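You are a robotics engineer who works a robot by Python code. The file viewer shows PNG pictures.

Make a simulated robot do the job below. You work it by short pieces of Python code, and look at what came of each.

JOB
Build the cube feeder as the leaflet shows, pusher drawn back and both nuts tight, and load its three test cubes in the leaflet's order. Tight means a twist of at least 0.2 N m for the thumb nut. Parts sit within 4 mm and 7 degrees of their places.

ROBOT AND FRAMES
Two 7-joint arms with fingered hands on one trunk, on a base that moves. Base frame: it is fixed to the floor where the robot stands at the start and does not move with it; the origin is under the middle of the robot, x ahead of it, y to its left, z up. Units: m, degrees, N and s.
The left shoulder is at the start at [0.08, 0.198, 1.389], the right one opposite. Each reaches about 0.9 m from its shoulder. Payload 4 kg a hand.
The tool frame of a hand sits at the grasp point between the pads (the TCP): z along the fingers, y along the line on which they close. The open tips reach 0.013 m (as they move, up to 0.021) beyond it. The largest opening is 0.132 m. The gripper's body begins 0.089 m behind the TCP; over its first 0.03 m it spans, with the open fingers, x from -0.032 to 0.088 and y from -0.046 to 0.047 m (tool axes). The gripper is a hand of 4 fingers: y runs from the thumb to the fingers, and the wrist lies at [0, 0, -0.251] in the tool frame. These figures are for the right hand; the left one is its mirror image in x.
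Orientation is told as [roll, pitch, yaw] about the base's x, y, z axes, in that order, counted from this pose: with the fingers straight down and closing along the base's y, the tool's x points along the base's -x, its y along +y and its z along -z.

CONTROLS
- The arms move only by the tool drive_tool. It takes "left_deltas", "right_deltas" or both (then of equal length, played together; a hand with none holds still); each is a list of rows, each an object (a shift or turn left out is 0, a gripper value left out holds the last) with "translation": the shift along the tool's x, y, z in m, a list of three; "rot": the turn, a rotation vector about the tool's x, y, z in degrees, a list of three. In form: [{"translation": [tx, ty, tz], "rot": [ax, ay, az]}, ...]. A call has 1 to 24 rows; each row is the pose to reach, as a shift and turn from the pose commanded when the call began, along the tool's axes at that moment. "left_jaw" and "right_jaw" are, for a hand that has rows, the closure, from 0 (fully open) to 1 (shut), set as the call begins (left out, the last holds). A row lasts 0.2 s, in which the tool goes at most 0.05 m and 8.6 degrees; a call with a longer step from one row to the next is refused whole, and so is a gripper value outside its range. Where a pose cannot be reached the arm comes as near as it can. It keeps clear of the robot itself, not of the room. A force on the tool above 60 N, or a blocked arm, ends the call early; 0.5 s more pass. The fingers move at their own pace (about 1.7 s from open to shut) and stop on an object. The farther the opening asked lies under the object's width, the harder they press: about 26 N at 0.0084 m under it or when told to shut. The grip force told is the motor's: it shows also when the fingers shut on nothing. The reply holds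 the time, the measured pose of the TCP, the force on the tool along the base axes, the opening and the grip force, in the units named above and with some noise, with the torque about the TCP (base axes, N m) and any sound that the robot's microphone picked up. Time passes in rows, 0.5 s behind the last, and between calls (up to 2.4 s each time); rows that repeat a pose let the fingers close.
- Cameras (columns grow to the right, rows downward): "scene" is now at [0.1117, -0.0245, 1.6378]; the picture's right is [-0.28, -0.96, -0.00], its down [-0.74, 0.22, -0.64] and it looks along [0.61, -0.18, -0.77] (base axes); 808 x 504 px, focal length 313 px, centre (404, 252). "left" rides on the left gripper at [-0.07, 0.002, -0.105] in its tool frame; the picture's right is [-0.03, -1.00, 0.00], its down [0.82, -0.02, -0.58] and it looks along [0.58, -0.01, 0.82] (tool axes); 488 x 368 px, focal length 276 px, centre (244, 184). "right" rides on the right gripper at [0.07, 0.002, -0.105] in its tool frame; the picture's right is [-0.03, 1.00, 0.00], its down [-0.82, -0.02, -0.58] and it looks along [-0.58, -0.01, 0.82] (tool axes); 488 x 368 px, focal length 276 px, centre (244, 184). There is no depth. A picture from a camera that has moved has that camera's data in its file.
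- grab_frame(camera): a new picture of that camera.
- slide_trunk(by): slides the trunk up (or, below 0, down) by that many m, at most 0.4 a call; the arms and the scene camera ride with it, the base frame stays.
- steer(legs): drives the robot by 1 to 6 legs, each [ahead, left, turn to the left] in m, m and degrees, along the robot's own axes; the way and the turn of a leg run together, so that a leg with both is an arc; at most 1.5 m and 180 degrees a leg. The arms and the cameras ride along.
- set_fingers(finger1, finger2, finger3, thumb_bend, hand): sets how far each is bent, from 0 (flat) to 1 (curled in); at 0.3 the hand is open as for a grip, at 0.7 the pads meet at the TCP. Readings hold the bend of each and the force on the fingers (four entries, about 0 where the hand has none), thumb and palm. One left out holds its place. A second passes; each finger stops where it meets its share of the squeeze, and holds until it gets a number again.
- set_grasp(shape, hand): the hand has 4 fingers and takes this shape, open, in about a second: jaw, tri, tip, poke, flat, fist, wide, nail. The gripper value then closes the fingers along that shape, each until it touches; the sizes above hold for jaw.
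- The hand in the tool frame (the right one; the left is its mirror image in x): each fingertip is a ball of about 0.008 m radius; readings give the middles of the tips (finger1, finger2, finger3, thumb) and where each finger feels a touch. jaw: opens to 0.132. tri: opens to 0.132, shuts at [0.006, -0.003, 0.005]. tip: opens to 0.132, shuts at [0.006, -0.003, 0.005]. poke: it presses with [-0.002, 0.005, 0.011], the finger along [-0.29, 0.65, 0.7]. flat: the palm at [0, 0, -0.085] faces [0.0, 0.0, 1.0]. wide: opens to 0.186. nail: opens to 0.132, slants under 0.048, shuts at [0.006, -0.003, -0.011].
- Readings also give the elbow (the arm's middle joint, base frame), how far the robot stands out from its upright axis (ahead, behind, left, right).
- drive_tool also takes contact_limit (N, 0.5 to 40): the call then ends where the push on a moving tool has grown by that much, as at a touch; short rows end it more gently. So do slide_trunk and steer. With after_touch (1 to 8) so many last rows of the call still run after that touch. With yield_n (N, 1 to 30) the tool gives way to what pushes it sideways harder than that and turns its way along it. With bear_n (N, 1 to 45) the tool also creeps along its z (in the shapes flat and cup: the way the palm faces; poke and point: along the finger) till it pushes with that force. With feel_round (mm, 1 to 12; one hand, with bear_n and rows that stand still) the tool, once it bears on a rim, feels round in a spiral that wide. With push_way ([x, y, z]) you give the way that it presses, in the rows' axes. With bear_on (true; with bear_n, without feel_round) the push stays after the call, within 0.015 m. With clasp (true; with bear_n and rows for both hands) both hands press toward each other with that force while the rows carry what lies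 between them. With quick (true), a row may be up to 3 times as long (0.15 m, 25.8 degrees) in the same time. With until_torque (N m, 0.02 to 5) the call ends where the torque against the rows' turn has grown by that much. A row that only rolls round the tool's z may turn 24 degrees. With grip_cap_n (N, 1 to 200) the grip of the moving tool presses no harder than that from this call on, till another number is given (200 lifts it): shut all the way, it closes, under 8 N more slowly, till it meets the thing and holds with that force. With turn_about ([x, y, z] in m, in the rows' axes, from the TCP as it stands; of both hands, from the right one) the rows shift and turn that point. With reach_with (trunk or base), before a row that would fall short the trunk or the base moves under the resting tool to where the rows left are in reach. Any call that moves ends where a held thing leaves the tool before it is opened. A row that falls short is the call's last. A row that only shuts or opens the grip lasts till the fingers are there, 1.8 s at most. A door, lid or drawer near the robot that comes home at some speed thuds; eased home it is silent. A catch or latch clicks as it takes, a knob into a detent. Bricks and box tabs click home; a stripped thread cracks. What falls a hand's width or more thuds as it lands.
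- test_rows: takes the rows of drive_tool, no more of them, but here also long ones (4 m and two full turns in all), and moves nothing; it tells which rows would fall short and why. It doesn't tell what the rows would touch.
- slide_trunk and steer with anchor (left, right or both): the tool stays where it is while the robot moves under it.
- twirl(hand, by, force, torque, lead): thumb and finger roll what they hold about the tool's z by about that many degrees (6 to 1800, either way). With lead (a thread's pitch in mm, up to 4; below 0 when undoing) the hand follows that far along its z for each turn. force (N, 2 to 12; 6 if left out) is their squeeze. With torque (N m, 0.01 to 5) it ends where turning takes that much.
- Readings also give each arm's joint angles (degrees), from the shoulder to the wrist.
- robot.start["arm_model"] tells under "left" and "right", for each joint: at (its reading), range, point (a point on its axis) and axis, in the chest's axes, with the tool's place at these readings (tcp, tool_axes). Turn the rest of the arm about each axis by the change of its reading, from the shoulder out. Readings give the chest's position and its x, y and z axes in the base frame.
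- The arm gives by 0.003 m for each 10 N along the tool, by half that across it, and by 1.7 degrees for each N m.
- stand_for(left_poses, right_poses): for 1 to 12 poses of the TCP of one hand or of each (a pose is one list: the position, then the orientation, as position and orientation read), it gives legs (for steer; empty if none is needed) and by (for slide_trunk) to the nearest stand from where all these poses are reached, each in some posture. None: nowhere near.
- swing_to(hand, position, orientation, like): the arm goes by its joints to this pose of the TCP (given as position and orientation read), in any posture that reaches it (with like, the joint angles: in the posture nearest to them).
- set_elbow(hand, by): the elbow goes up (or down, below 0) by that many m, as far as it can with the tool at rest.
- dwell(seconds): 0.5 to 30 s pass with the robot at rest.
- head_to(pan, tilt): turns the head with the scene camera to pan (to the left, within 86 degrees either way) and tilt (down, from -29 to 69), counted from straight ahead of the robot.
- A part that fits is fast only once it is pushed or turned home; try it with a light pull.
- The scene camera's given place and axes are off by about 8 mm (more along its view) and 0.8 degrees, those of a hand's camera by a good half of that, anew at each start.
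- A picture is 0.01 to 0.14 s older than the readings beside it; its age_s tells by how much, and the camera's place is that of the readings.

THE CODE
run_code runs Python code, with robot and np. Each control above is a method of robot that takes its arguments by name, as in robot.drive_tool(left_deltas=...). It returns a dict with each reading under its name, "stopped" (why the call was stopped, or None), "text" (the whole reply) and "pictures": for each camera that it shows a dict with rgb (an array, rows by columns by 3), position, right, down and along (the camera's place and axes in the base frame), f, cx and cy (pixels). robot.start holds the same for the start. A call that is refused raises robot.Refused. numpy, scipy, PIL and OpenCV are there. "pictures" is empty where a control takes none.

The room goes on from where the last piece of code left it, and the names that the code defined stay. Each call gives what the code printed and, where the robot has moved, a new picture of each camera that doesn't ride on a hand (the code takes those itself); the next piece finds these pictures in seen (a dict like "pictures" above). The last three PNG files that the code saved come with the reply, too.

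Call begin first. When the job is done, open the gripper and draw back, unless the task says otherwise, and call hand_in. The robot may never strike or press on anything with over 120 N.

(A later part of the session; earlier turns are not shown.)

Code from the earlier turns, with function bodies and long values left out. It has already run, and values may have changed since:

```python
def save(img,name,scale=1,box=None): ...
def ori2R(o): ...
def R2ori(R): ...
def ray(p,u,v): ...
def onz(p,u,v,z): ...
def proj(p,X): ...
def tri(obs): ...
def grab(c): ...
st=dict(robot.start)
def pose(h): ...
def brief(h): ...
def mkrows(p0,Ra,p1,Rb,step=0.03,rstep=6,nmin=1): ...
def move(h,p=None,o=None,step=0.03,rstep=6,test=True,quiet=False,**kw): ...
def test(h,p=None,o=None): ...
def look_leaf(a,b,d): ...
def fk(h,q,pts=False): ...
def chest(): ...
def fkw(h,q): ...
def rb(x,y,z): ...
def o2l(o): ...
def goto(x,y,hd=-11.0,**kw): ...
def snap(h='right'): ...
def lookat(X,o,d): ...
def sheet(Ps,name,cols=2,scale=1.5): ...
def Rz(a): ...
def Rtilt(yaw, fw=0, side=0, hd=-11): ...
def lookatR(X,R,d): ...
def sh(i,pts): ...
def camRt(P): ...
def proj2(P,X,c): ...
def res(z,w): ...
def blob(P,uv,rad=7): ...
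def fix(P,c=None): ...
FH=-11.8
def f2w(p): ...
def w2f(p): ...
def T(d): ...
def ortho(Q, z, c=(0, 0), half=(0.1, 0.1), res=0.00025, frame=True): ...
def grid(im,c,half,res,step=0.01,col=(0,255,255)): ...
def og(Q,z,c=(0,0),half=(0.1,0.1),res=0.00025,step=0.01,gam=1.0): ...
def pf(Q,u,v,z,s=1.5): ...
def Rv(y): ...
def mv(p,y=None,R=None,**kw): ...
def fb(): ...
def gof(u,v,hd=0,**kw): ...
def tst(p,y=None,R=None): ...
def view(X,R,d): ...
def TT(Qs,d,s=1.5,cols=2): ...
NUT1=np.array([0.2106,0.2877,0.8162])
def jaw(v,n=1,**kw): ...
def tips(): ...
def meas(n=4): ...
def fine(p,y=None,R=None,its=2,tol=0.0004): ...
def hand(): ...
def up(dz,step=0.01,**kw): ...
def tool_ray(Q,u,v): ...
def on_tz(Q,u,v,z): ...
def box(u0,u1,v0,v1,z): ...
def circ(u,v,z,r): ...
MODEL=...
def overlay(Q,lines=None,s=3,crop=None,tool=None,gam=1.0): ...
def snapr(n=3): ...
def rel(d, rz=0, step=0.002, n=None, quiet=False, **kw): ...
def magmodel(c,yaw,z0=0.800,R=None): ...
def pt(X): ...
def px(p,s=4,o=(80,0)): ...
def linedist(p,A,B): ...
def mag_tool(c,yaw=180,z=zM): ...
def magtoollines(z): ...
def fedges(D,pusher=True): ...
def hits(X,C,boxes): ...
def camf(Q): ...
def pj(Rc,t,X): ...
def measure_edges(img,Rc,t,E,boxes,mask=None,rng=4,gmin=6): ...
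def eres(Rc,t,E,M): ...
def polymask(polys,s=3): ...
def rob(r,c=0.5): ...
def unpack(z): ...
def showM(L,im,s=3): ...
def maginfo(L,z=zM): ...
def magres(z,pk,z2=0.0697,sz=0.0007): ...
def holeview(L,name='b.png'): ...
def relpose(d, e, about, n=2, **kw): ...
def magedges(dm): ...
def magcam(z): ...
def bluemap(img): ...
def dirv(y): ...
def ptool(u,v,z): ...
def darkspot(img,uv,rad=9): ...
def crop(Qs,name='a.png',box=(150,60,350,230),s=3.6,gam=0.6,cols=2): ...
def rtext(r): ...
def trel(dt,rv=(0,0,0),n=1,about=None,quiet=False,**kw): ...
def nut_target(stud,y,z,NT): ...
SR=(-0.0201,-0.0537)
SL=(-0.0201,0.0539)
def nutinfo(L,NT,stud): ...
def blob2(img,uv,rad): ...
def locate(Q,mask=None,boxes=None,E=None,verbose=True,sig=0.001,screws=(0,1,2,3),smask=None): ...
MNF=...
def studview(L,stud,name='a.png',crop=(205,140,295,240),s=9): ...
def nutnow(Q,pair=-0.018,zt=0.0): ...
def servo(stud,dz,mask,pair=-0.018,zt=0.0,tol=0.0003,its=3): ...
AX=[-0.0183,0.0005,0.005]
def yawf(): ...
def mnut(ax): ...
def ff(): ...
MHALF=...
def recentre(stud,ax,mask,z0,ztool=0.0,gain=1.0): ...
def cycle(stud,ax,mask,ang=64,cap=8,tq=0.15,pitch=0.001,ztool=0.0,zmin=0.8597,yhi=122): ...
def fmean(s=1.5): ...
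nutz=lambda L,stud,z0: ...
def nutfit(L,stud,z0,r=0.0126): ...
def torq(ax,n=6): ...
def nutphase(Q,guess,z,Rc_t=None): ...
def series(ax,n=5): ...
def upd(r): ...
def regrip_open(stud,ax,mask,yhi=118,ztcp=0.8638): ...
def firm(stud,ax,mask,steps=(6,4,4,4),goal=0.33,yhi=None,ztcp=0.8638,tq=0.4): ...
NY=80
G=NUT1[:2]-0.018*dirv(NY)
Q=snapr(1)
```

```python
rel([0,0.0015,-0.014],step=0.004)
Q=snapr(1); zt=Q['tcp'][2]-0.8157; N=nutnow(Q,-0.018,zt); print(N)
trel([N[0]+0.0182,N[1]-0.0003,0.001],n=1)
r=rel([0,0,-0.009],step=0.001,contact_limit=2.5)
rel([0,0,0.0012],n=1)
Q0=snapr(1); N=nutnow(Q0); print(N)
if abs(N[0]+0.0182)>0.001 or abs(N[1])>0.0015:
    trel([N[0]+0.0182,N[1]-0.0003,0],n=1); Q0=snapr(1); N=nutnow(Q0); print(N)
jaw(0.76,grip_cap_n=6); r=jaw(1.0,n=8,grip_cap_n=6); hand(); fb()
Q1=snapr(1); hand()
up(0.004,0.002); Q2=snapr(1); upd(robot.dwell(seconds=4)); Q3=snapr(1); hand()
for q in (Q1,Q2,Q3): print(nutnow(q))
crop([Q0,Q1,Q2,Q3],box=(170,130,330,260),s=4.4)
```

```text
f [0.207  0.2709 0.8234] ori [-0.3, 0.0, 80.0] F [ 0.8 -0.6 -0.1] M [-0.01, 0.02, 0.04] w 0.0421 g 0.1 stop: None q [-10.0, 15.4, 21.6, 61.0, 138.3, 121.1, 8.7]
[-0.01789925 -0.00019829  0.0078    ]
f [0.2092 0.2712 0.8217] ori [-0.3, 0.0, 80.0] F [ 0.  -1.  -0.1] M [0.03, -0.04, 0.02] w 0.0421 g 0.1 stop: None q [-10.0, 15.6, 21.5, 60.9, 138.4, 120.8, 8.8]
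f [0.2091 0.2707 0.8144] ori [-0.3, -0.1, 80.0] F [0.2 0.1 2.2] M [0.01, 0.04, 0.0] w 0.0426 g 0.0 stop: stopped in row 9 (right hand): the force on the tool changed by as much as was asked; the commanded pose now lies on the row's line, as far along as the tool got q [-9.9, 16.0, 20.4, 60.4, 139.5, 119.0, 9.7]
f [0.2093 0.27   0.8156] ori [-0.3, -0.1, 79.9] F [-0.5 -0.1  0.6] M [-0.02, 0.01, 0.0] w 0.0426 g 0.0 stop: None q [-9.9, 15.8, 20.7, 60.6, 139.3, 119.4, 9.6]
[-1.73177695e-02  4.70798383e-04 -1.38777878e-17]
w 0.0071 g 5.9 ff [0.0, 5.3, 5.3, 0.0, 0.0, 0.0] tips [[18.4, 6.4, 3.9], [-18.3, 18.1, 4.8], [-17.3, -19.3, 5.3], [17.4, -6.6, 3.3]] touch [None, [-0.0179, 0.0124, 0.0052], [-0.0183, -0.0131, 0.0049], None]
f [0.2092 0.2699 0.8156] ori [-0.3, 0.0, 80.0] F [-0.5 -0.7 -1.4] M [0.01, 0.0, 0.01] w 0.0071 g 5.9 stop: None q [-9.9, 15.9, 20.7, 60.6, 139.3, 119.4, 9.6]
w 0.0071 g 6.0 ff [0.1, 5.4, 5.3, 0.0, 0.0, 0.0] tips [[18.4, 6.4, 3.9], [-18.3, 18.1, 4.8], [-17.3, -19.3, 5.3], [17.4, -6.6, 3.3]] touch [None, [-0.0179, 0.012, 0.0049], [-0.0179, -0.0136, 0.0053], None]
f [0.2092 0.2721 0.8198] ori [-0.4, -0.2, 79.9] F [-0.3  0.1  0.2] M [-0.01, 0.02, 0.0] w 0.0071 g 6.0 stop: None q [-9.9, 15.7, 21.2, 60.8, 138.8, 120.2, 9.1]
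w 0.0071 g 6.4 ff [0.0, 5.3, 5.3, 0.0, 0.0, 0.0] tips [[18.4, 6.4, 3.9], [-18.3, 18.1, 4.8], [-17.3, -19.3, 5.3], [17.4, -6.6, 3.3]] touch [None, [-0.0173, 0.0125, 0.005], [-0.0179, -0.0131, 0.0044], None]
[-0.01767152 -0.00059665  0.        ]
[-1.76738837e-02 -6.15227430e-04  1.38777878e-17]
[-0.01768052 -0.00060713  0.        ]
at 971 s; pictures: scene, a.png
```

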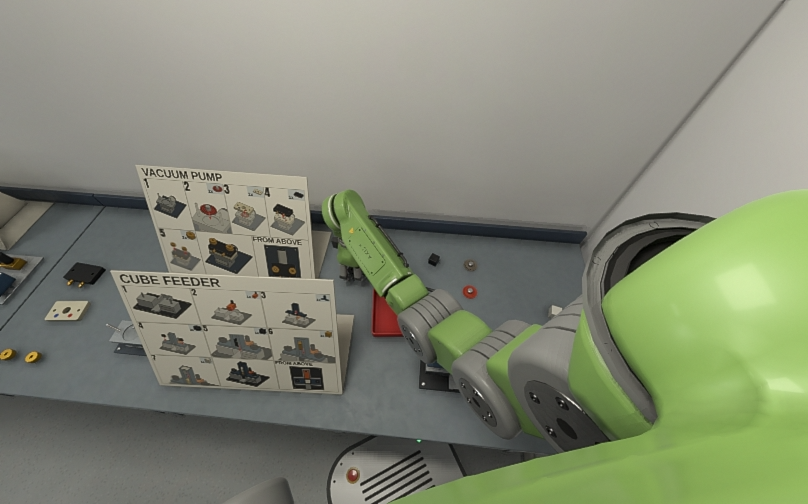

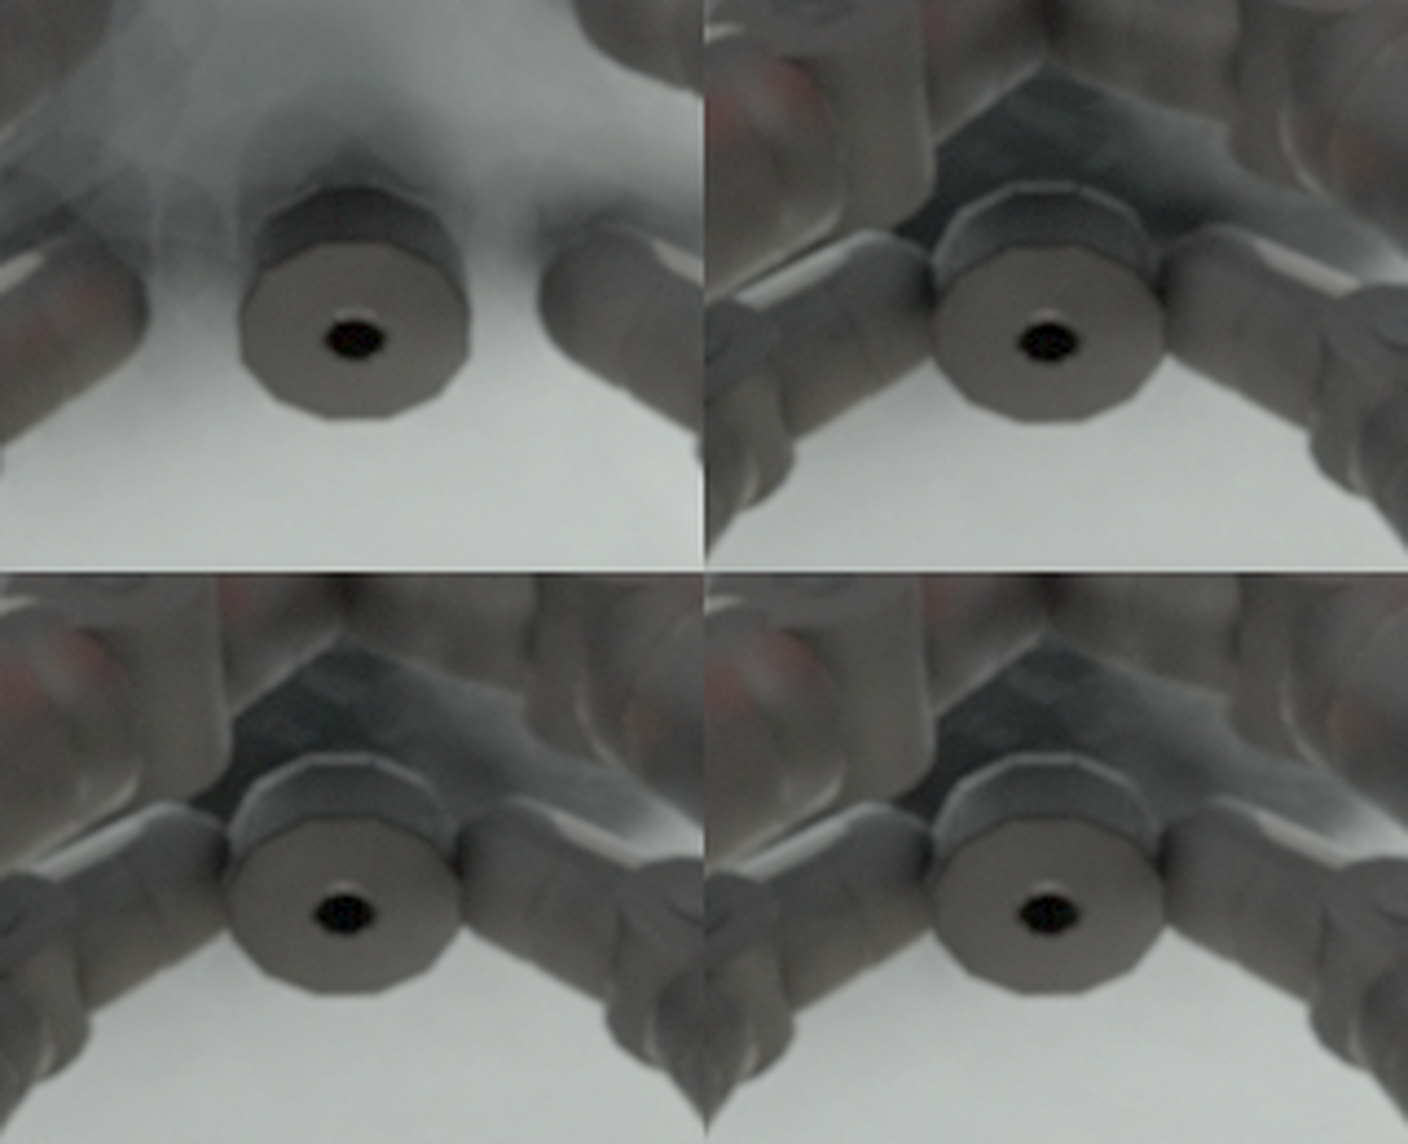

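```python
up(0.06,0.008)
mv([0.24,0.13,0.90],70,step=0.015)
mv([0.25,-0.06,0.92],20,step=0.015)
r=upd(robot.slide_trunk(by=0.045)); fb()
gof(-0.57,0.088,30); fb()
gof(-0.57,0.275,30); fb(); hand()
print(tst([-0.02,0.11,0.93],-90))
```

```text
f [0.2098 0.2703 0.8805] ori [-0.4, -0.1, 79.9] F [-0.4  0.6 -0.8] M [-0.01, 0.02, -0.01] w 0.0071 g 5.9 stop: None q [-9.8, 12.9, 30.4, 63.1, 129.7, 134.5, 0.0]
f [0.2405 0.1289 0.8999] ori [0.4, -0.1, 70.1] F [ 0.9  0.6 -0.7] M [0.0, -0.03, -0.01] w 0.0071 g 5.8 stop: None q [7.5, -0.2, 42.3, 69.2, 122.3, 145.3, -15.3]
f [ 0.2498 -0.0584  0.9213] ori [-0.4, 0.1, 19.6] F [ 0.2  0.5 -0.1] M [-0.02, 0.03, 0.0] w 0.0071 g 6.0 stop: None q [32.5, -7.1, 48.8, 73.0, 115.7, 152.4, 3.9]
f [ 0.2485 -0.0591  0.9649] ori [-0.2, 0.0, 19.8] F [0.7 0.5 0.4] M [0.01, 0.03, 0.03] w 0.0071 g 5.8 stop: None q [32.6, -7.3, 49.1, 72.8, 115.8, 152.6, 3.6]
base [0.094, 0.0124, 18.5] None [0.0938, 0.011, 1.39]
base f [-0.573  0.096  0.   ]
f [ 0.0054 -0.0558  0.9659] ori [-0.3, -0.1, 19.9] F [ 0.2 -1.  -0.3] M [0.01, -0.03, -0.01] w 0.0071 g 7.0 stop: None q [32.6, -7.3, 49.2, 72.8, 115.8, 152.6, 3.6]
base [0.1343, 0.1849, 18.3] None [0.1394, 0.1939, 1.3904]
base f [-0.569  0.273  0.   ]
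f [0.0124 0.1269 0.9661] ori [-0.5, 0.0, 19.8] F [0.5 1.2 0.2] M [-0.02, -0.01, 0.01] w 0.0071 g 6.0 stop: None q [33.0, -7.4, 49.2, 72.9, 115.9, 152.5, 3.2]
w 0.0071 g 6.0 ff [0.0, 5.3, 5.4, 0.1, 0.0, 0.0] tips [[18.4, 6.4, 3.9], [-18.3, 18.1, 4.8], [-17.3, -19.3, 5.3], [17.4, -6.6, 3.3]] touch [None, [-0.0182, 0.0121, 0.0056], [-0.0178, -0.0124, 0.0047], None]
True
at 985 s; pictures: scene
```

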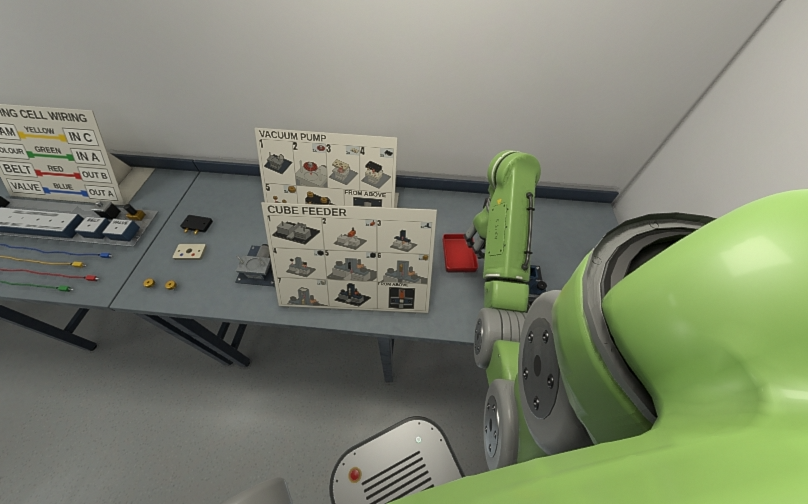

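```python
mv([-0.02,0.10,0.965],-90,step=0.012,rstep=5)
mv([-0.02,0.10,0.89],-90,step=0.012)
Q=snapr(1); NT=nutnow(Q); print(NT)
mv(nut_target(SL,-90,0.887,NT),-90,step=0.008)
NUTB=[((-0.033,-0.067,0.84),(-0.007,-0.041,0.863))]
MAGB=[((-0.04,-0.069,0.83),(0.0,0.069,0.8465)),((-0.037,-0.017,0.84),(-0.003,0.017,0.9235))]+NUTB
Q=snapr(1); L=locate(Q,MNF); N=nutnow(Q); print(N); nutinfo(L,N,SL)
save(showM(L,overlay(L,MODEL[:2]+MODEL[6:],s=3,gam=0.6)),'b.png'); studview(L,SL)
```

```text
f [-0.0206  0.0977  0.9645] ori [-0.2, 0.0, -90.1] F [ 0.1 -1.2 -0.4] M [-0.01, 0.0, 0.01] w 0.0071 g 6.5 stop: None q [37.0, -12.2, 46.3, 80.5, 115.3, 153.4, 108.6]
f [-0.0203  0.0994  0.8878] ori [0.0, 0.0, -90.1] F [ 0.8 -0.8 -1. ] M [0.06, -0.03, -0.01] w 0.0071 g 5.8 stop: None q [36.7, -6.4, 27.8, 83.9, 130.9, 133.3, 124.4]
[-0.01783246 -0.00070377  0.        ]
f [-0.0196  0.0721  0.8878] ori [0.1, 0.1, -90.1] F [ 0.5  0.3 -0.3] M [-0.01, 0.0, 0.05] w 0.0071 g 5.9 stop: None q [40.7, -5.5, 27.7, 82.8, 131.5, 132.5, 120.8]
located: n 41 screws [(1, [0.0, 0.2]), (3, [0.0, -0.0])] shift [ 0.25 -1.26  0.39  0.25 -0.08  0.1 ]
[-0.01802678 -0.00093819  0.        ]
nut bottom [-20.72  52.75 872.15] off [-0.62 -1.15] tilt [0.06 0.27]
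at 997 s; pictures: scene, b.png, a.png
```

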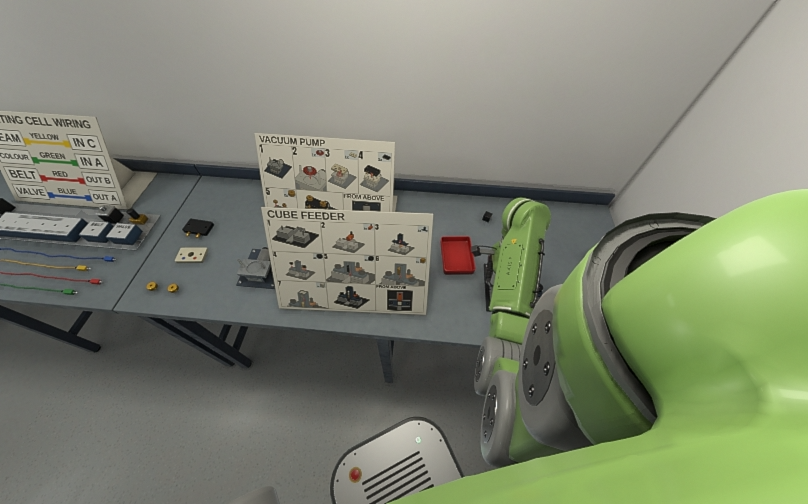

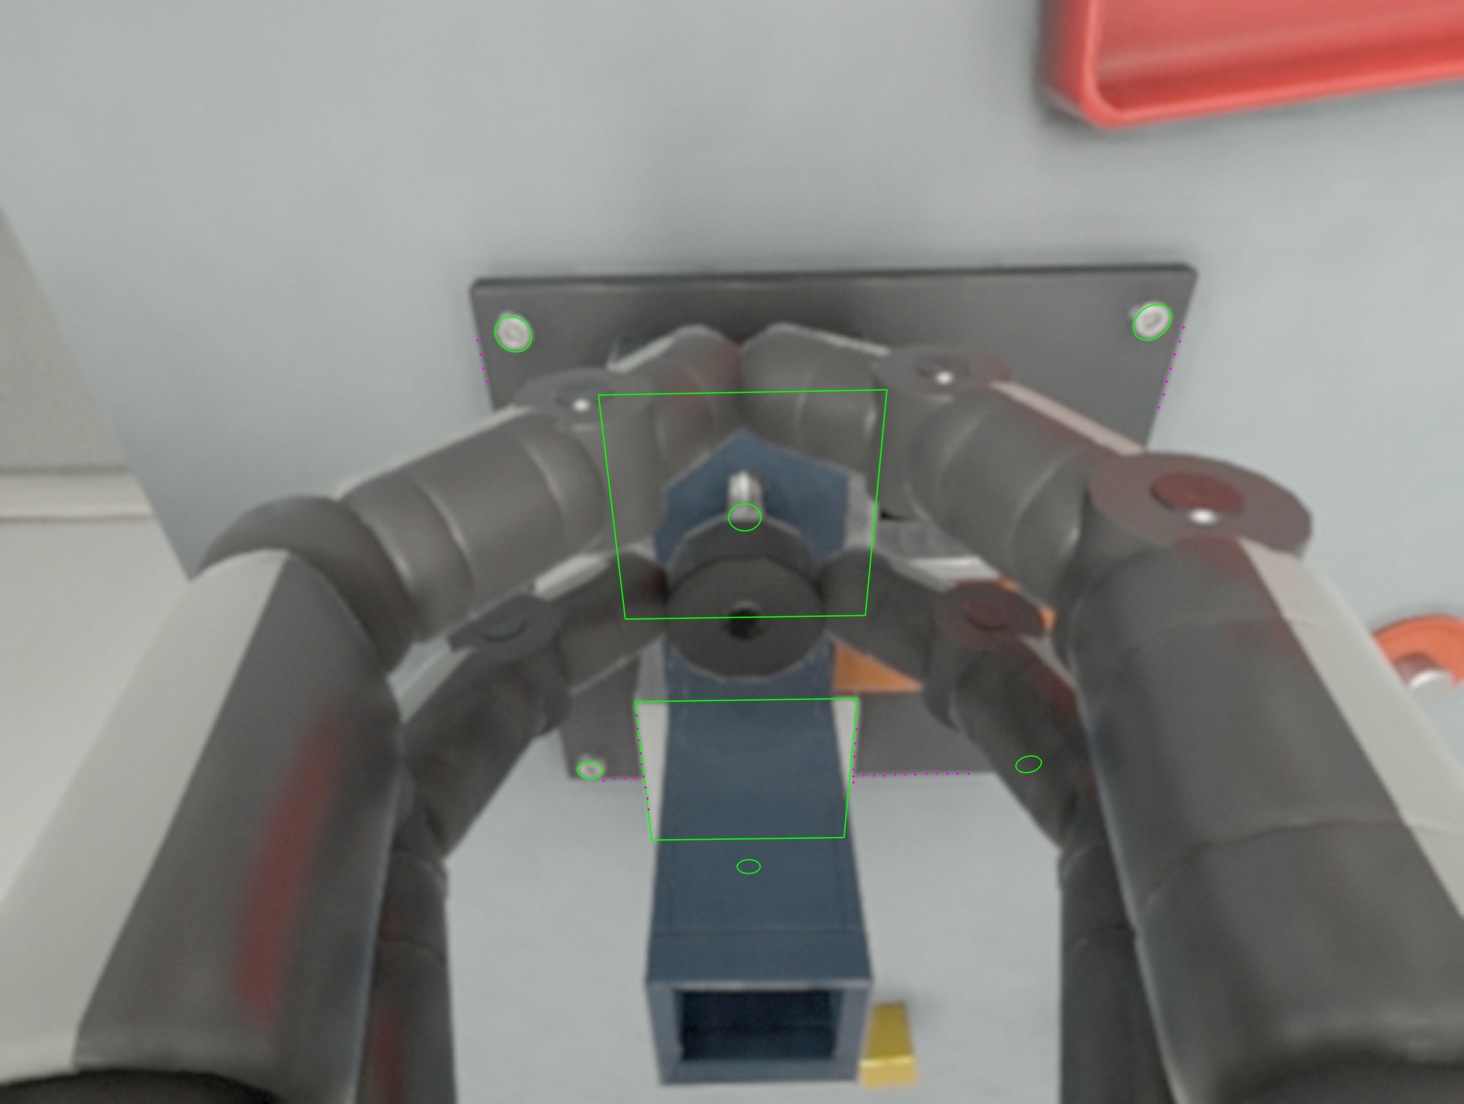

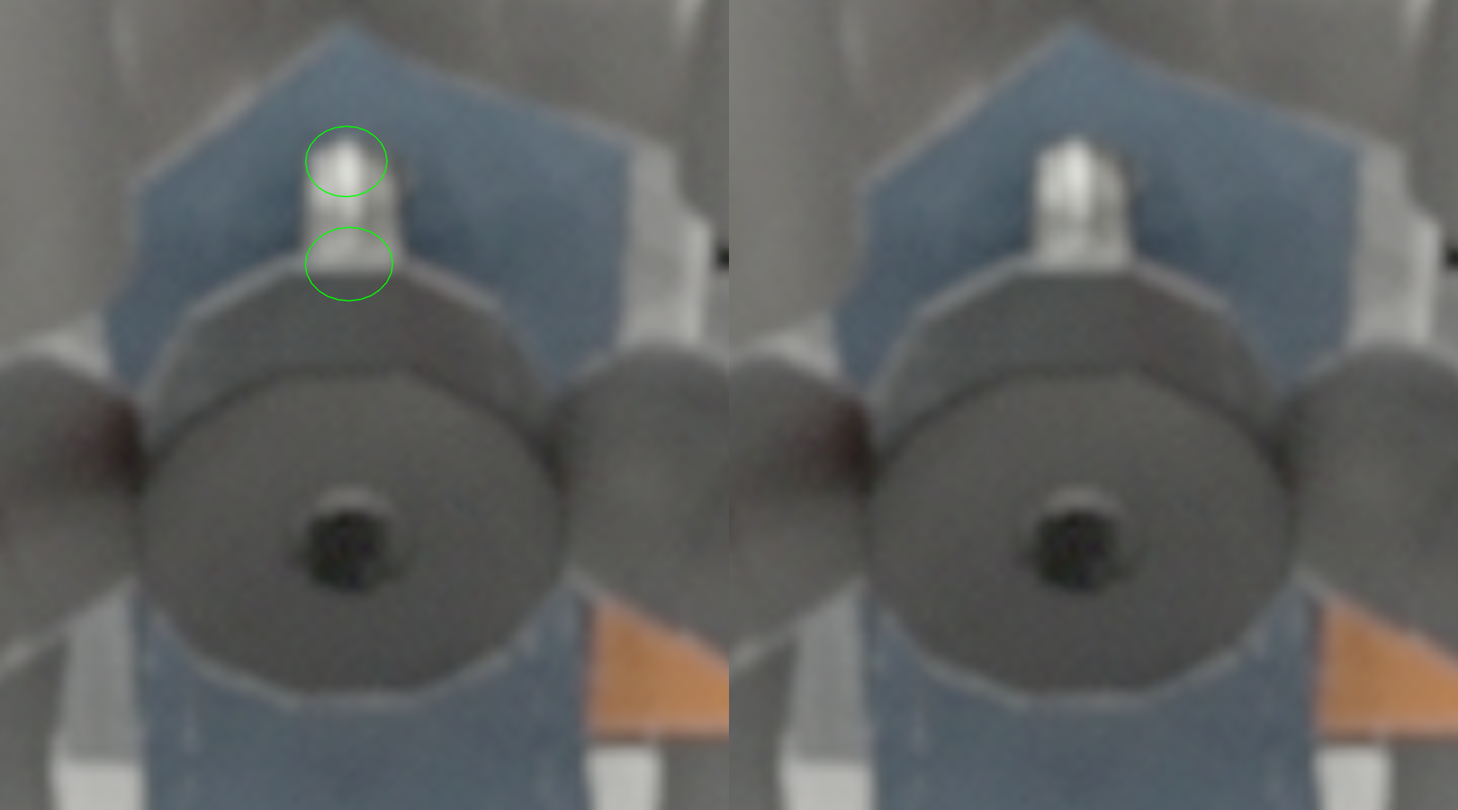

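```python
SL=(-0.0199,0.0539)
NT=np.array([-0.0178,-0.0006,0])
for i in range(4):
    Q=snapr(1); L=locate(Q,MNF,verbose=False); b=nutinfo(L,NT,SL); e=np.array(SL)-b[:2]
    if (i>0 and np.linalg.norm(e)<0.0004) or i==3: break
    rel([e[0]*0.9,e[1]*0.9,-0.008 if i==0 else -0.0005],step=0.002,quiet=True)
r=rel([0,0,-0.0145],step=0.0007,contact_limit=3); hand()
Q=snapr(3); L=locate(Q,MNF); N=nutnow(Q); print(N); b=nutinfo(L,N,SL); fb()
studview(L,SL)
```

```text
nut bottom [-20.37  52.95 872.19] off [-0.47 -0.95] tilt [0.06 0.29]
nut bottom [-19.85  53.47 864.29] off [ 0.05 -0.43] tilt [0.05 0.32]
nut bottom [-19.38  53.94 863.89] off [0.52 0.04] tilt [0.13 0.33]
nut bottom [-19.93  54.3  863.33] off [-0.03  0.4 ] tilt [0.09 0.35]
f [-0.0199  0.0731  0.8667] ori [0.1, 0.0, -90.1] F [ 0.5 -0.3 -0.6] M [0.0, -0.02, 0.03] w 0.0072 g 6.9 stop: stopped in row 19 (right hand): the force on the tool changed by as much as was asked; the commanded pose now lies on the row's line, as far along as the tool got q [40.5, -4.4, 24.4, 81.8, 134.8, 127.2, 124.4]
w 0.0072 g 6.9 ff [0.1, 6.1, 5.4, 0.1, 0.0, 0.0] tips [[18.4, 6.4, 3.9], [-18.3, 18.1, 4.8], [-17.9, -17.5, 4.9], [17.4, -6.6, 3.3]] touch [None, [-0.0176, 0.013, 0.0046], [-0.0172, -0.0122, 0.0049], None]
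located: n 47 screws [(1, [0.2, 0.3]), (3, [-0.0, -0.2])] shift [ 0.61 -0.6  -0.41  0.29 -0.02  0.12]
[-0.01840814 -0.00050478  0.        ]
nut bottom [-19.98  52.76 851.35] off [-0.08 -1.14] tilt [-0.    0.33]
f [-0.0199  0.0731  0.8667] ori [0.1, 0.0, -90.0] F [ 0.8 -1.2 -0.9] M [0.007, -0.01, -0.02] w 0.0072 g 6.4 stop: None q [40.5, -4.4, 24.4, 81.8, 134.9, 127.2, 124.4]
at 1010 s; pictures: scene, a.png
```

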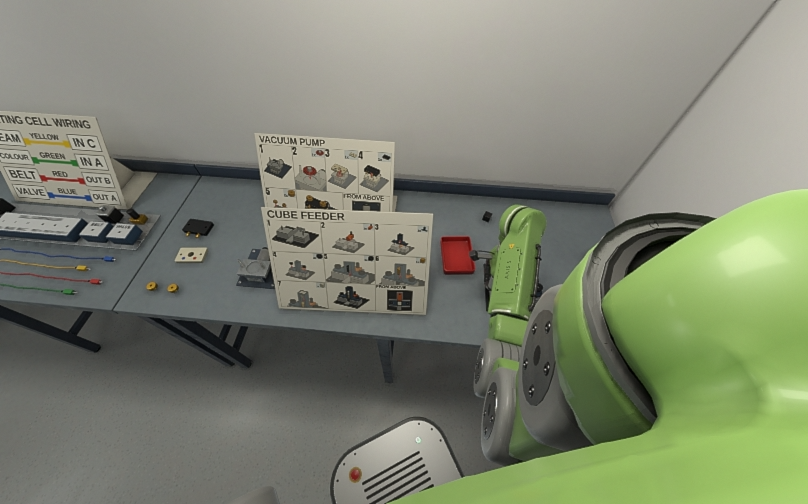

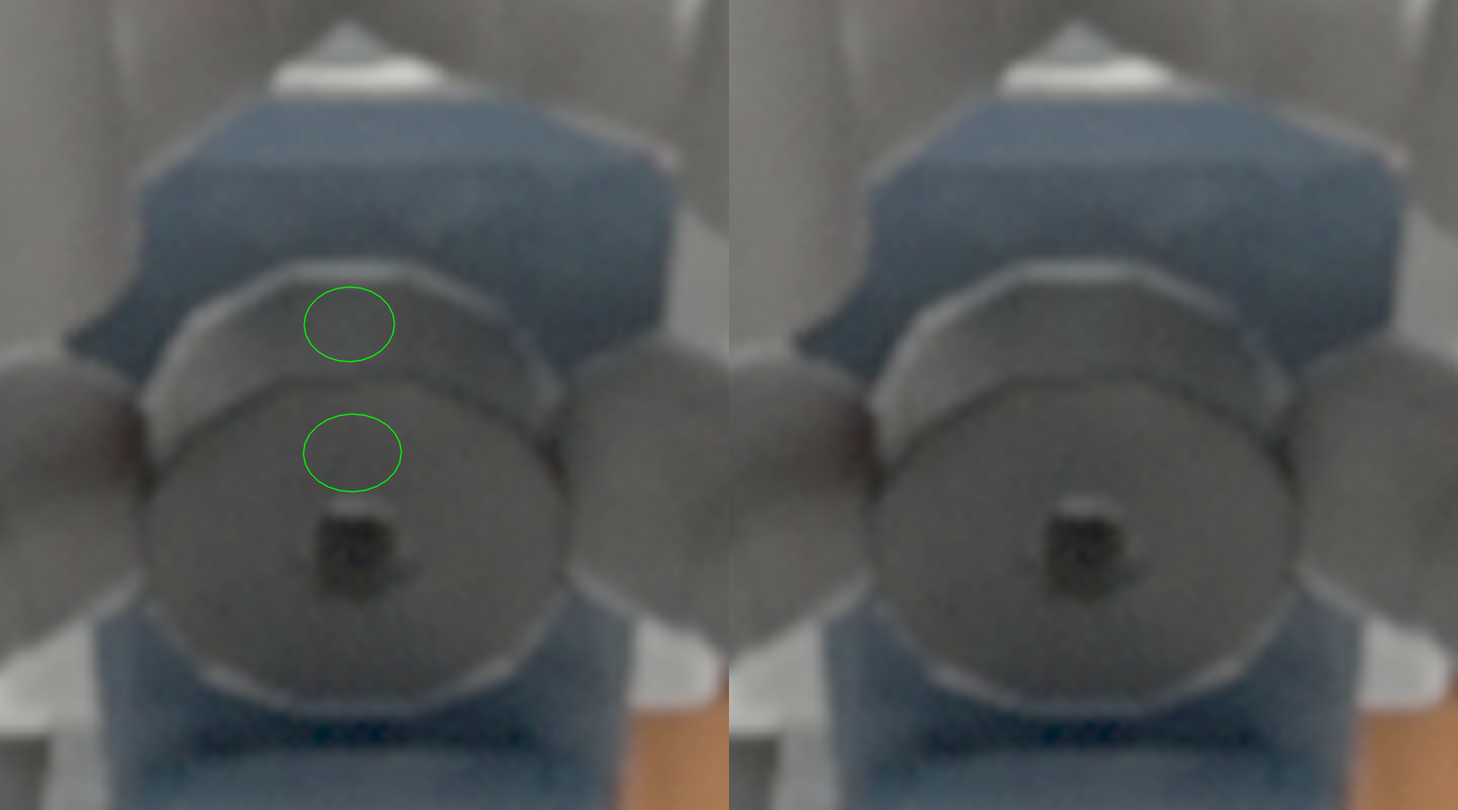

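```python
r=rel([0,-0.0003,-0.0025],step=0.0004,contact_limit=4); print(fmean())
r=trel([0,0,0.0001],[0,0,30],n=6,about=AX,until_torque=0.12); hand(); print(mnut(AX))
state=dict(ang=30.0,z=0.8672); LOG=[]
def cycle2(stud,ax,mask,yhi,ang=64,cap=8,tq=0.13,zmin=0.8640):
    jaw(0.765)
    trel([0,0,0],[0,0,-(yhi-yawf())],n=8,about=ax,quiet=True)
    fo=ff().max()
    L=locate(fix(snap()),mask,verbose=False); state['L']=L
    zt=max(zmin,0.8675-state['ang']/360*0.001)
    z,lat=nutfit(L,stud,zt)
    a=w2f(L['tcp']+L['R']@np.array([ax[0],ax[1],0])); a2=w2f(L['raw']['tcp']+L['raw']['R']@np.array([ax[0],ax[1],0]))
    e=np.array([stud[0],stud[1],zt])-(0.6*a+0.4*a2)
    if np.abs(e).max()>0.004 or fo>0.8: print('odd',e,fo,st['right_touch']); return False
    if np.abs(e).max()>0.0004: rel(e*0.7,n=1,quiet=True)
    jaw(1.0,n=1,grip_cap_n=cap); f0=ff(); y0=yawf(); F0=st['right_contact_force']
    if max(abs(t[1]) for t in st['right_touch'] if t)>0.0165: print('not on nut',st['right_touch']); return False
    r=trel([0,0,0.001*ang/360],[0,0,ang],n=int(np.ceil(ang/7.5)),about=ax,until_torque=tq,quiet=True)
    d=y0-yawf(); LOG.append((state['ang'],z)); m=mnut(ax)
    print('ang %.0f z %.2f lat %.1f e %s | f0 %s F0 %s -> turned %.0f F %s Mn %.3f ff %s %s'%(state['ang'],z*1000,lat*1000,np.round(e*1000,1),f0,F0,d,st['right_contact_force'],m,ff(),r['stopped'] or ''))
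    state['ang']+=d; state['m']=m
    return not r['stopped']
ims=[]
for i in range(8):
    ok=cycle2(SL,AX,MHALF,-58); ims.append(state['L'])
    if not ok: break
crop(ims,box=(210,170,290,240),s=4.5,cols=4,gam=0.5)
L=state['L']; save(showM(L,overlay(L,MODEL[:2]+MODEL[6:],s=3,gam=0.6)),'b.png',0.7); fb()
```

```text
f [-0.0188  0.0732  0.8661] ori [0.0, 0.0, -90.2] F [ 0.7 -2.5  2. ] M [-0.06, 0.02, 0.03] w 0.0071 g 6.6 stop: None q [40.5, -4.3, 24.2, 81.8, 135.0, 126.9, 124.6]
[ 0.86 -1.31  2.39]
f [-0.0095  0.0702  0.8659] ori [0.0, -0.2, -119.7] F [ 1.4 -3.1  1.7] M [-0.05, 0.04, 0.06] w 0.0072 g 6.2 stop: None q [40.5, -0.9, 20.8, 81.9, 134.7, 127.2, 154.2]
w 0.0072 g 6.2 ff [0.0, 7.4, 5.1, 0.1, 0.0, 0.0] tips [[18.4, 6.4, 3.9], [-17.9, 18.7, 4.9], [-17.9, -17.5, 4.9], [17.4, -6.6, 3.3]] touch [None, [-0.0189, 0.0126, 0.0049], [-0.0178, -0.0116, 0.0053], None]
0.011347100367666528
ang 30 z 866.22 lat -0.6 e [-1.8 -0.2  3.5] | f0 [0.  3.7 3.2 0. ] F0 [0.5, -0.2, -0.8] -> turned 64 F [3.0, -0.2, -1.6] Mn 0.027 ff [0.1 8.2 5.5 0. ] 
ang 94 z 866.74 lat -0.6 e [-0.1 -0.8  0.2] | f0 [0.  6.  6.1 0.1] F0 [0.0, 0.2, -0.9] -> turned 64 F [2.0, -0.1, -0.7] Mn 0.082 ff [0.1 7.  6.  0. ] 
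ang 158 z 866.16 lat -0.6 e [-0.3  0.4 -0.5] | f0 [0.1 6.6 6.8 0. ] F0 [-0.3, 0.2, -0.5] -> turned 64 F [2.1, 0.9, 0.3] Mn 0.032 ff [0.  7.3 7.  0. ] 
ang 222 z 865.88 lat -0.6 e [-0.3  0.1  0.8] | f0 [0.  6.9 6.7 0. ] F0 [-0.3, 0.5, -1.7] -> turned 64 F [2.2, 0.2, -1.2] Mn -0.017 ff [0.  7.  6.5 0.1] 
ang 286 z 865.91 lat -0.4 e [ 0.   0.1 -0.4] | f0 [0.  5.4 4.8 0. ] F0 [0.5, -0.6, -1.1] -> turned 64 F [2.7, 2.2, -0.6] Mn 0.030 ff [0.  7.  6.4 0.1] 
ang 350 z 865.73 lat -0.6 e [1.  0.4 0. ] | f0 [0.  6.2 6.1 0. ] F0 [0.1, -0.7, -1.1] -> turned 64 F [3.1, -2.0, -0.9] Mn 0.023 ff [0.1 7.6 5.6 0. ] 
ang 414 z 865.45 lat -0.8 e [-0.4 -0.4  0.9] | f0 [0.  6.2 6.9 0. ] F0 [-0.7, 0.3, -0.2] -> turned 64 F [1.6, -0.2, -2.9] Mn 0.076 ff [0.1 7.6 5.9 0. ] 
ang 478 z 865.37 lat -0.6 e [-0.2 -0.  -0.5] | f0 [0.1 6.8 6.5 0. ] F0 [0.5, 0.1, -0.6] -> turned 64 F [2.8, -0.3, 0.1] Mn 0.059 ff [0.  8.1 6.1 0. ] 
f [-0.0091  0.0704  0.8662] ori [-0.1, 0.4, -122.3] F [2.8 0.3 0.1] M [-0.01, -0.04, 0.1] w 0.0045 g 8.2 stop: None q [40.9, 1.2, 16.1, 84.4, 135.3, 127.1, 156.6]
at 1091 s; pictures: scene, a.png, b.png
```

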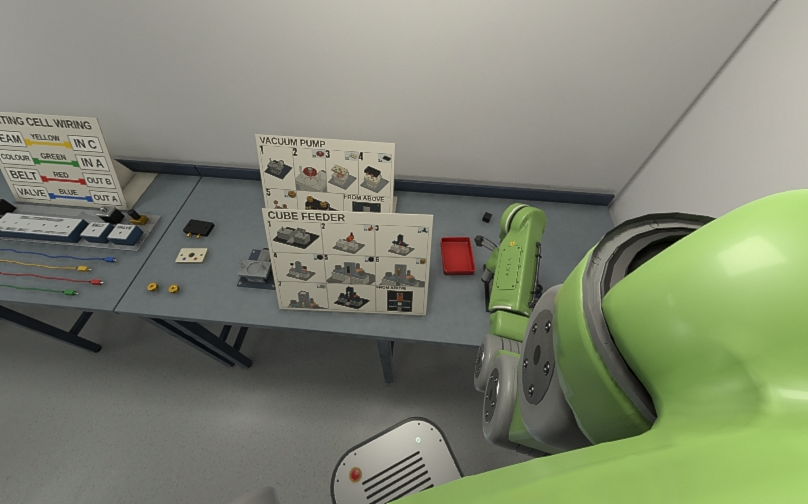

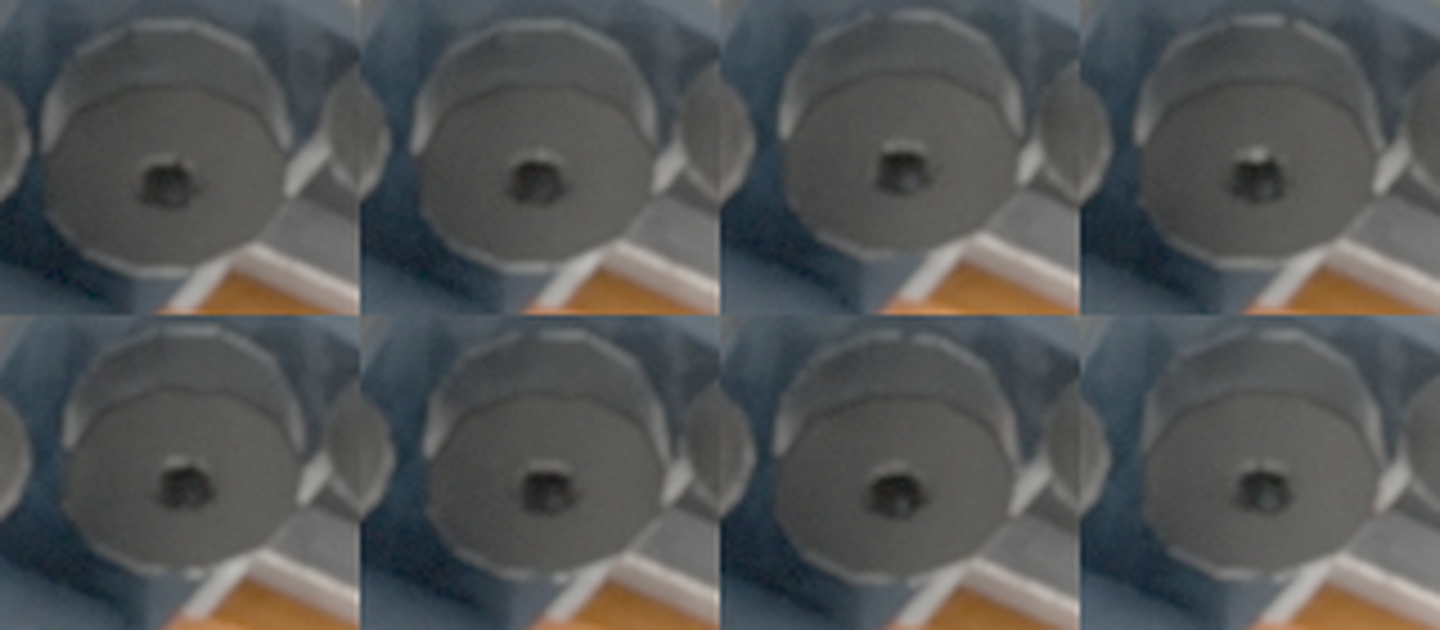

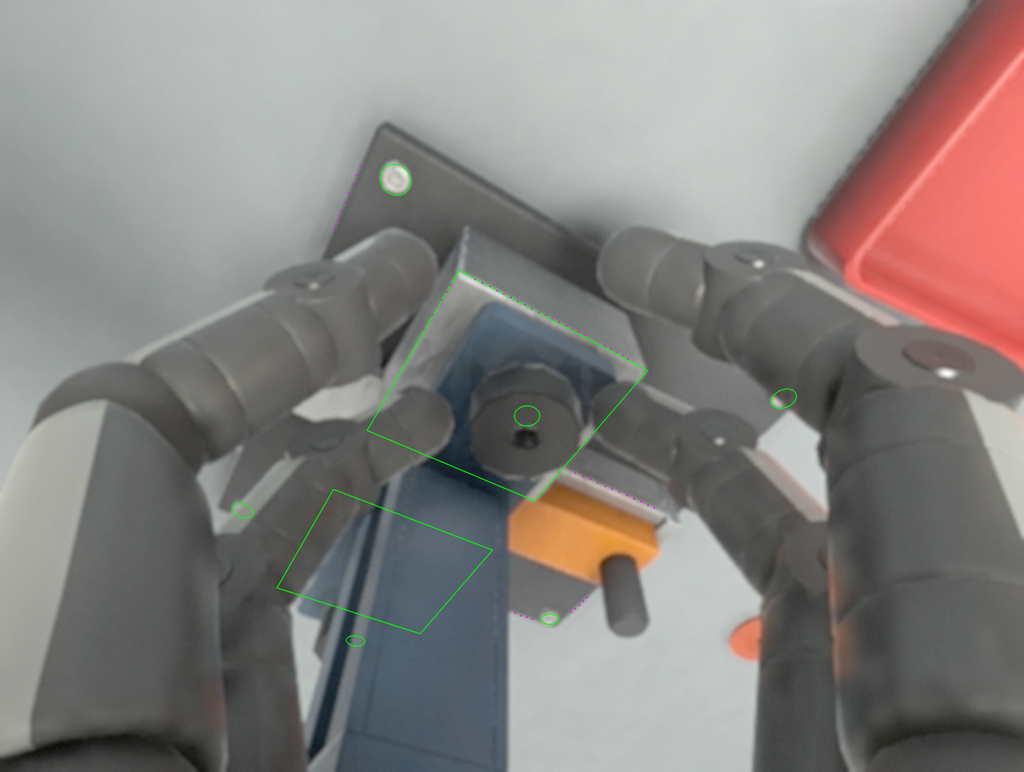

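```python
state['ang']+=180   # shifts the planned grip height down by 0.5 mm
ims=[]
for i in range(16):
    ok=cycle2(SL,AX,MHALF,-58,tq=0.15); ims.append(state['L'])
    if not ok: break
crop(ims,box=(210,170,290,240),s=3.6,cols=5,gam=0.5); fb()
```

```text
ang 721 z 865.10 lat -0.6 e [ 0.1 -0.2 -0.5] | f0 [0.  7.  6.2 0. ] F0 [0.5, -0.1, -0.1] -> turned 64 F [2.9, -1.9, -0.7] Mn -0.003 ff [0.  7.9 5.8 0. ] 
ang 785 z 865.12 lat -0.6 e [0.1 0.  0.2] | f0 [0.  6.9 7.  0. ] F0 [0.7, -0.1, 0.1] -> turned 64 F [2.3, -0.3, -0.1] Mn 0.005 ff [0.  7.9 6.4 0. ] 
ang 849 z 864.94 lat -0.6 e [0.1 0.4 0. ] | f0 [0.1 6.2 5.7 0. ] F0 [1.3, -0.2, -1.5] -> turned 64 F [2.5, -1.0, 0.5] Mn 0.054 ff [0.  7.5 5.1 0. ] 
ang 913 z 864.56 lat -0.4 e [-0.2 -0.5 -0.5] | f0 [0.  7.4 7.  0. ] F0 [1.1, -0.3, 0.7] -> turned 64 F [2.2, 0.3, 0.3] Mn 0.024 ff [0.  7.8 6.8 0. ] 
ang 976 z 864.69 lat -0.6 e [ 0.3 -0.1  0.3] | f0 [0.1 6.2 6.3 0. ] F0 [-0.6, 0.0, -1.6] -> turned 64 F [1.4, 2.1, -2.1] Mn 0.017 ff [0.  6.1 6.7 0. ] 
ang 1041 z 864.41 lat -0.6 e [-0.2  0.  -0.1] | f0 [0.  6.  6.2 0.1] F0 [-0.2, 0.9, 0.6] -> turned 64 F [2.8, 1.9, 1.2] Mn 0.005 ff [0.1 8.  7.1 0.1] 
ang 1105 z 864.23 lat -0.6 e [ 0.2 -0.9  0.5] | f0 [0.1 6.3 6.6 0. ] F0 [-1.0, 1.3, -1.0] -> turned 64 F [-0.2, 0.1, 1.0] Mn 0.034 ff [0.  6.4 6.8 0. ] 
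ang 1169 z 863.65 lat -0.4 e [0.  0.4 0.1] | f0 [0.  7.  7.8 0. ] F0 [-0.4, -0.4, 0.7] -> turned 64 F [1.5, -0.9, -2.3] Mn 0.039 ff [0.  7.8 7.  0. ] 
ang 1233 z 863.68 lat -0.6 e [-0.3  0.6 -0.2] | f0 [0.  5.7 6.3 0. ] F0 [-0.7, 0.0, -0.8] -> turned 64 F [1.9, -0.6, -1.2] Mn 0.037 ff [0.  6.6 5.2 0. ] 
ang 1297 z 863.60 lat -0.2 e [0.  1.1 0.9] | f0 [0.1 4.5 4.3 0.1] F0 [0.1, 0.3, -0.3] -> turned 64 F [1.6, 0.6, -2.0] Mn 0.016 ff [0.  7.1 6.2 0.1] 
ang 1360 z 865.00 lat -1.0 e [ 0.  -0.2 -0.5] | f0 [0.1 5.6 5.  0.1] F0 [0.5, 0.8, -1.5] -> turned 64 F [1.3, -0.4, 0.4] Mn 0.068 ff [0.  7.6 6.1 0. ] 
ang 1424 z 863.00 lat -0.8 e [-1.3  0.   1.3] | f0 [0.1 5.6 5.  0.1] F0 [0.2, -0.4, 0.8] -> turned 64 F [3.5, 0.6, -1.5] Mn 0.060 ff [0.  7.5 6.5 0. ] 
ang 1488 z 864.80 lat -1.0 e [ 1.  -0.7 -0.7] | f0 [0.  6.4 6.2 0.1] F0 [1.5, 1.0, -0.6] -> turned 64 F [2.6, 0.3, -0.8] Mn 0.038 ff [0.1 6.9 5.9 0. ] 
ang 1552 z 862.90 lat -0.2 e [0.5 0.1 0.9] | f0 [0.1 6.5 6.1 0. ] F0 [0.0, -1.2, -0.9] -> turned 64 F [1.5, -1.3, -1.8] Mn 0.014 ff [0.  7.5 5.7 0. ] 
ang 1616 z 865.10 lat 0.0 e [ 0.4  0.2 -0.3] | f0 [0.1 6.9 6.7 0. ] F0 [0.8, 0.8, -1.8] -> turned 64 F [1.2, 0.2, 0.9] Mn 0.046 ff [0.  7.7 6.7 0.1] 
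ang 1680 z 864.30 lat -1.0 e [-1.2  0.4  0.9] | f0 [0.1 6.3 6.3 0.1] F0 [0.3, -0.2, -1.2] -> turned 61 F [1.3, -0.1, -1.2] Mn 0.091 ff [0.  7.4 6.2 0. ] stopped in row 9 (right hand): the torque grew by the amount asked; the commanded pose is now the measured one
f [-0.0103  0.0715  0.8633] ori [-0.2, 0.1, -119.6] F [ 1.3  0.2 -1.2] M [-0.01, 0.01, 0.11] w 0.0069 g 8.1 stop: stopped in row 9 (right hand): the torque grew by the amount asked; the commanded pose is now the measured one q [40.7, 2.0, 14.3, 85.2, 135.1, 127.1, 153.9]
at 1247 s; pictures: scene, a.png
```

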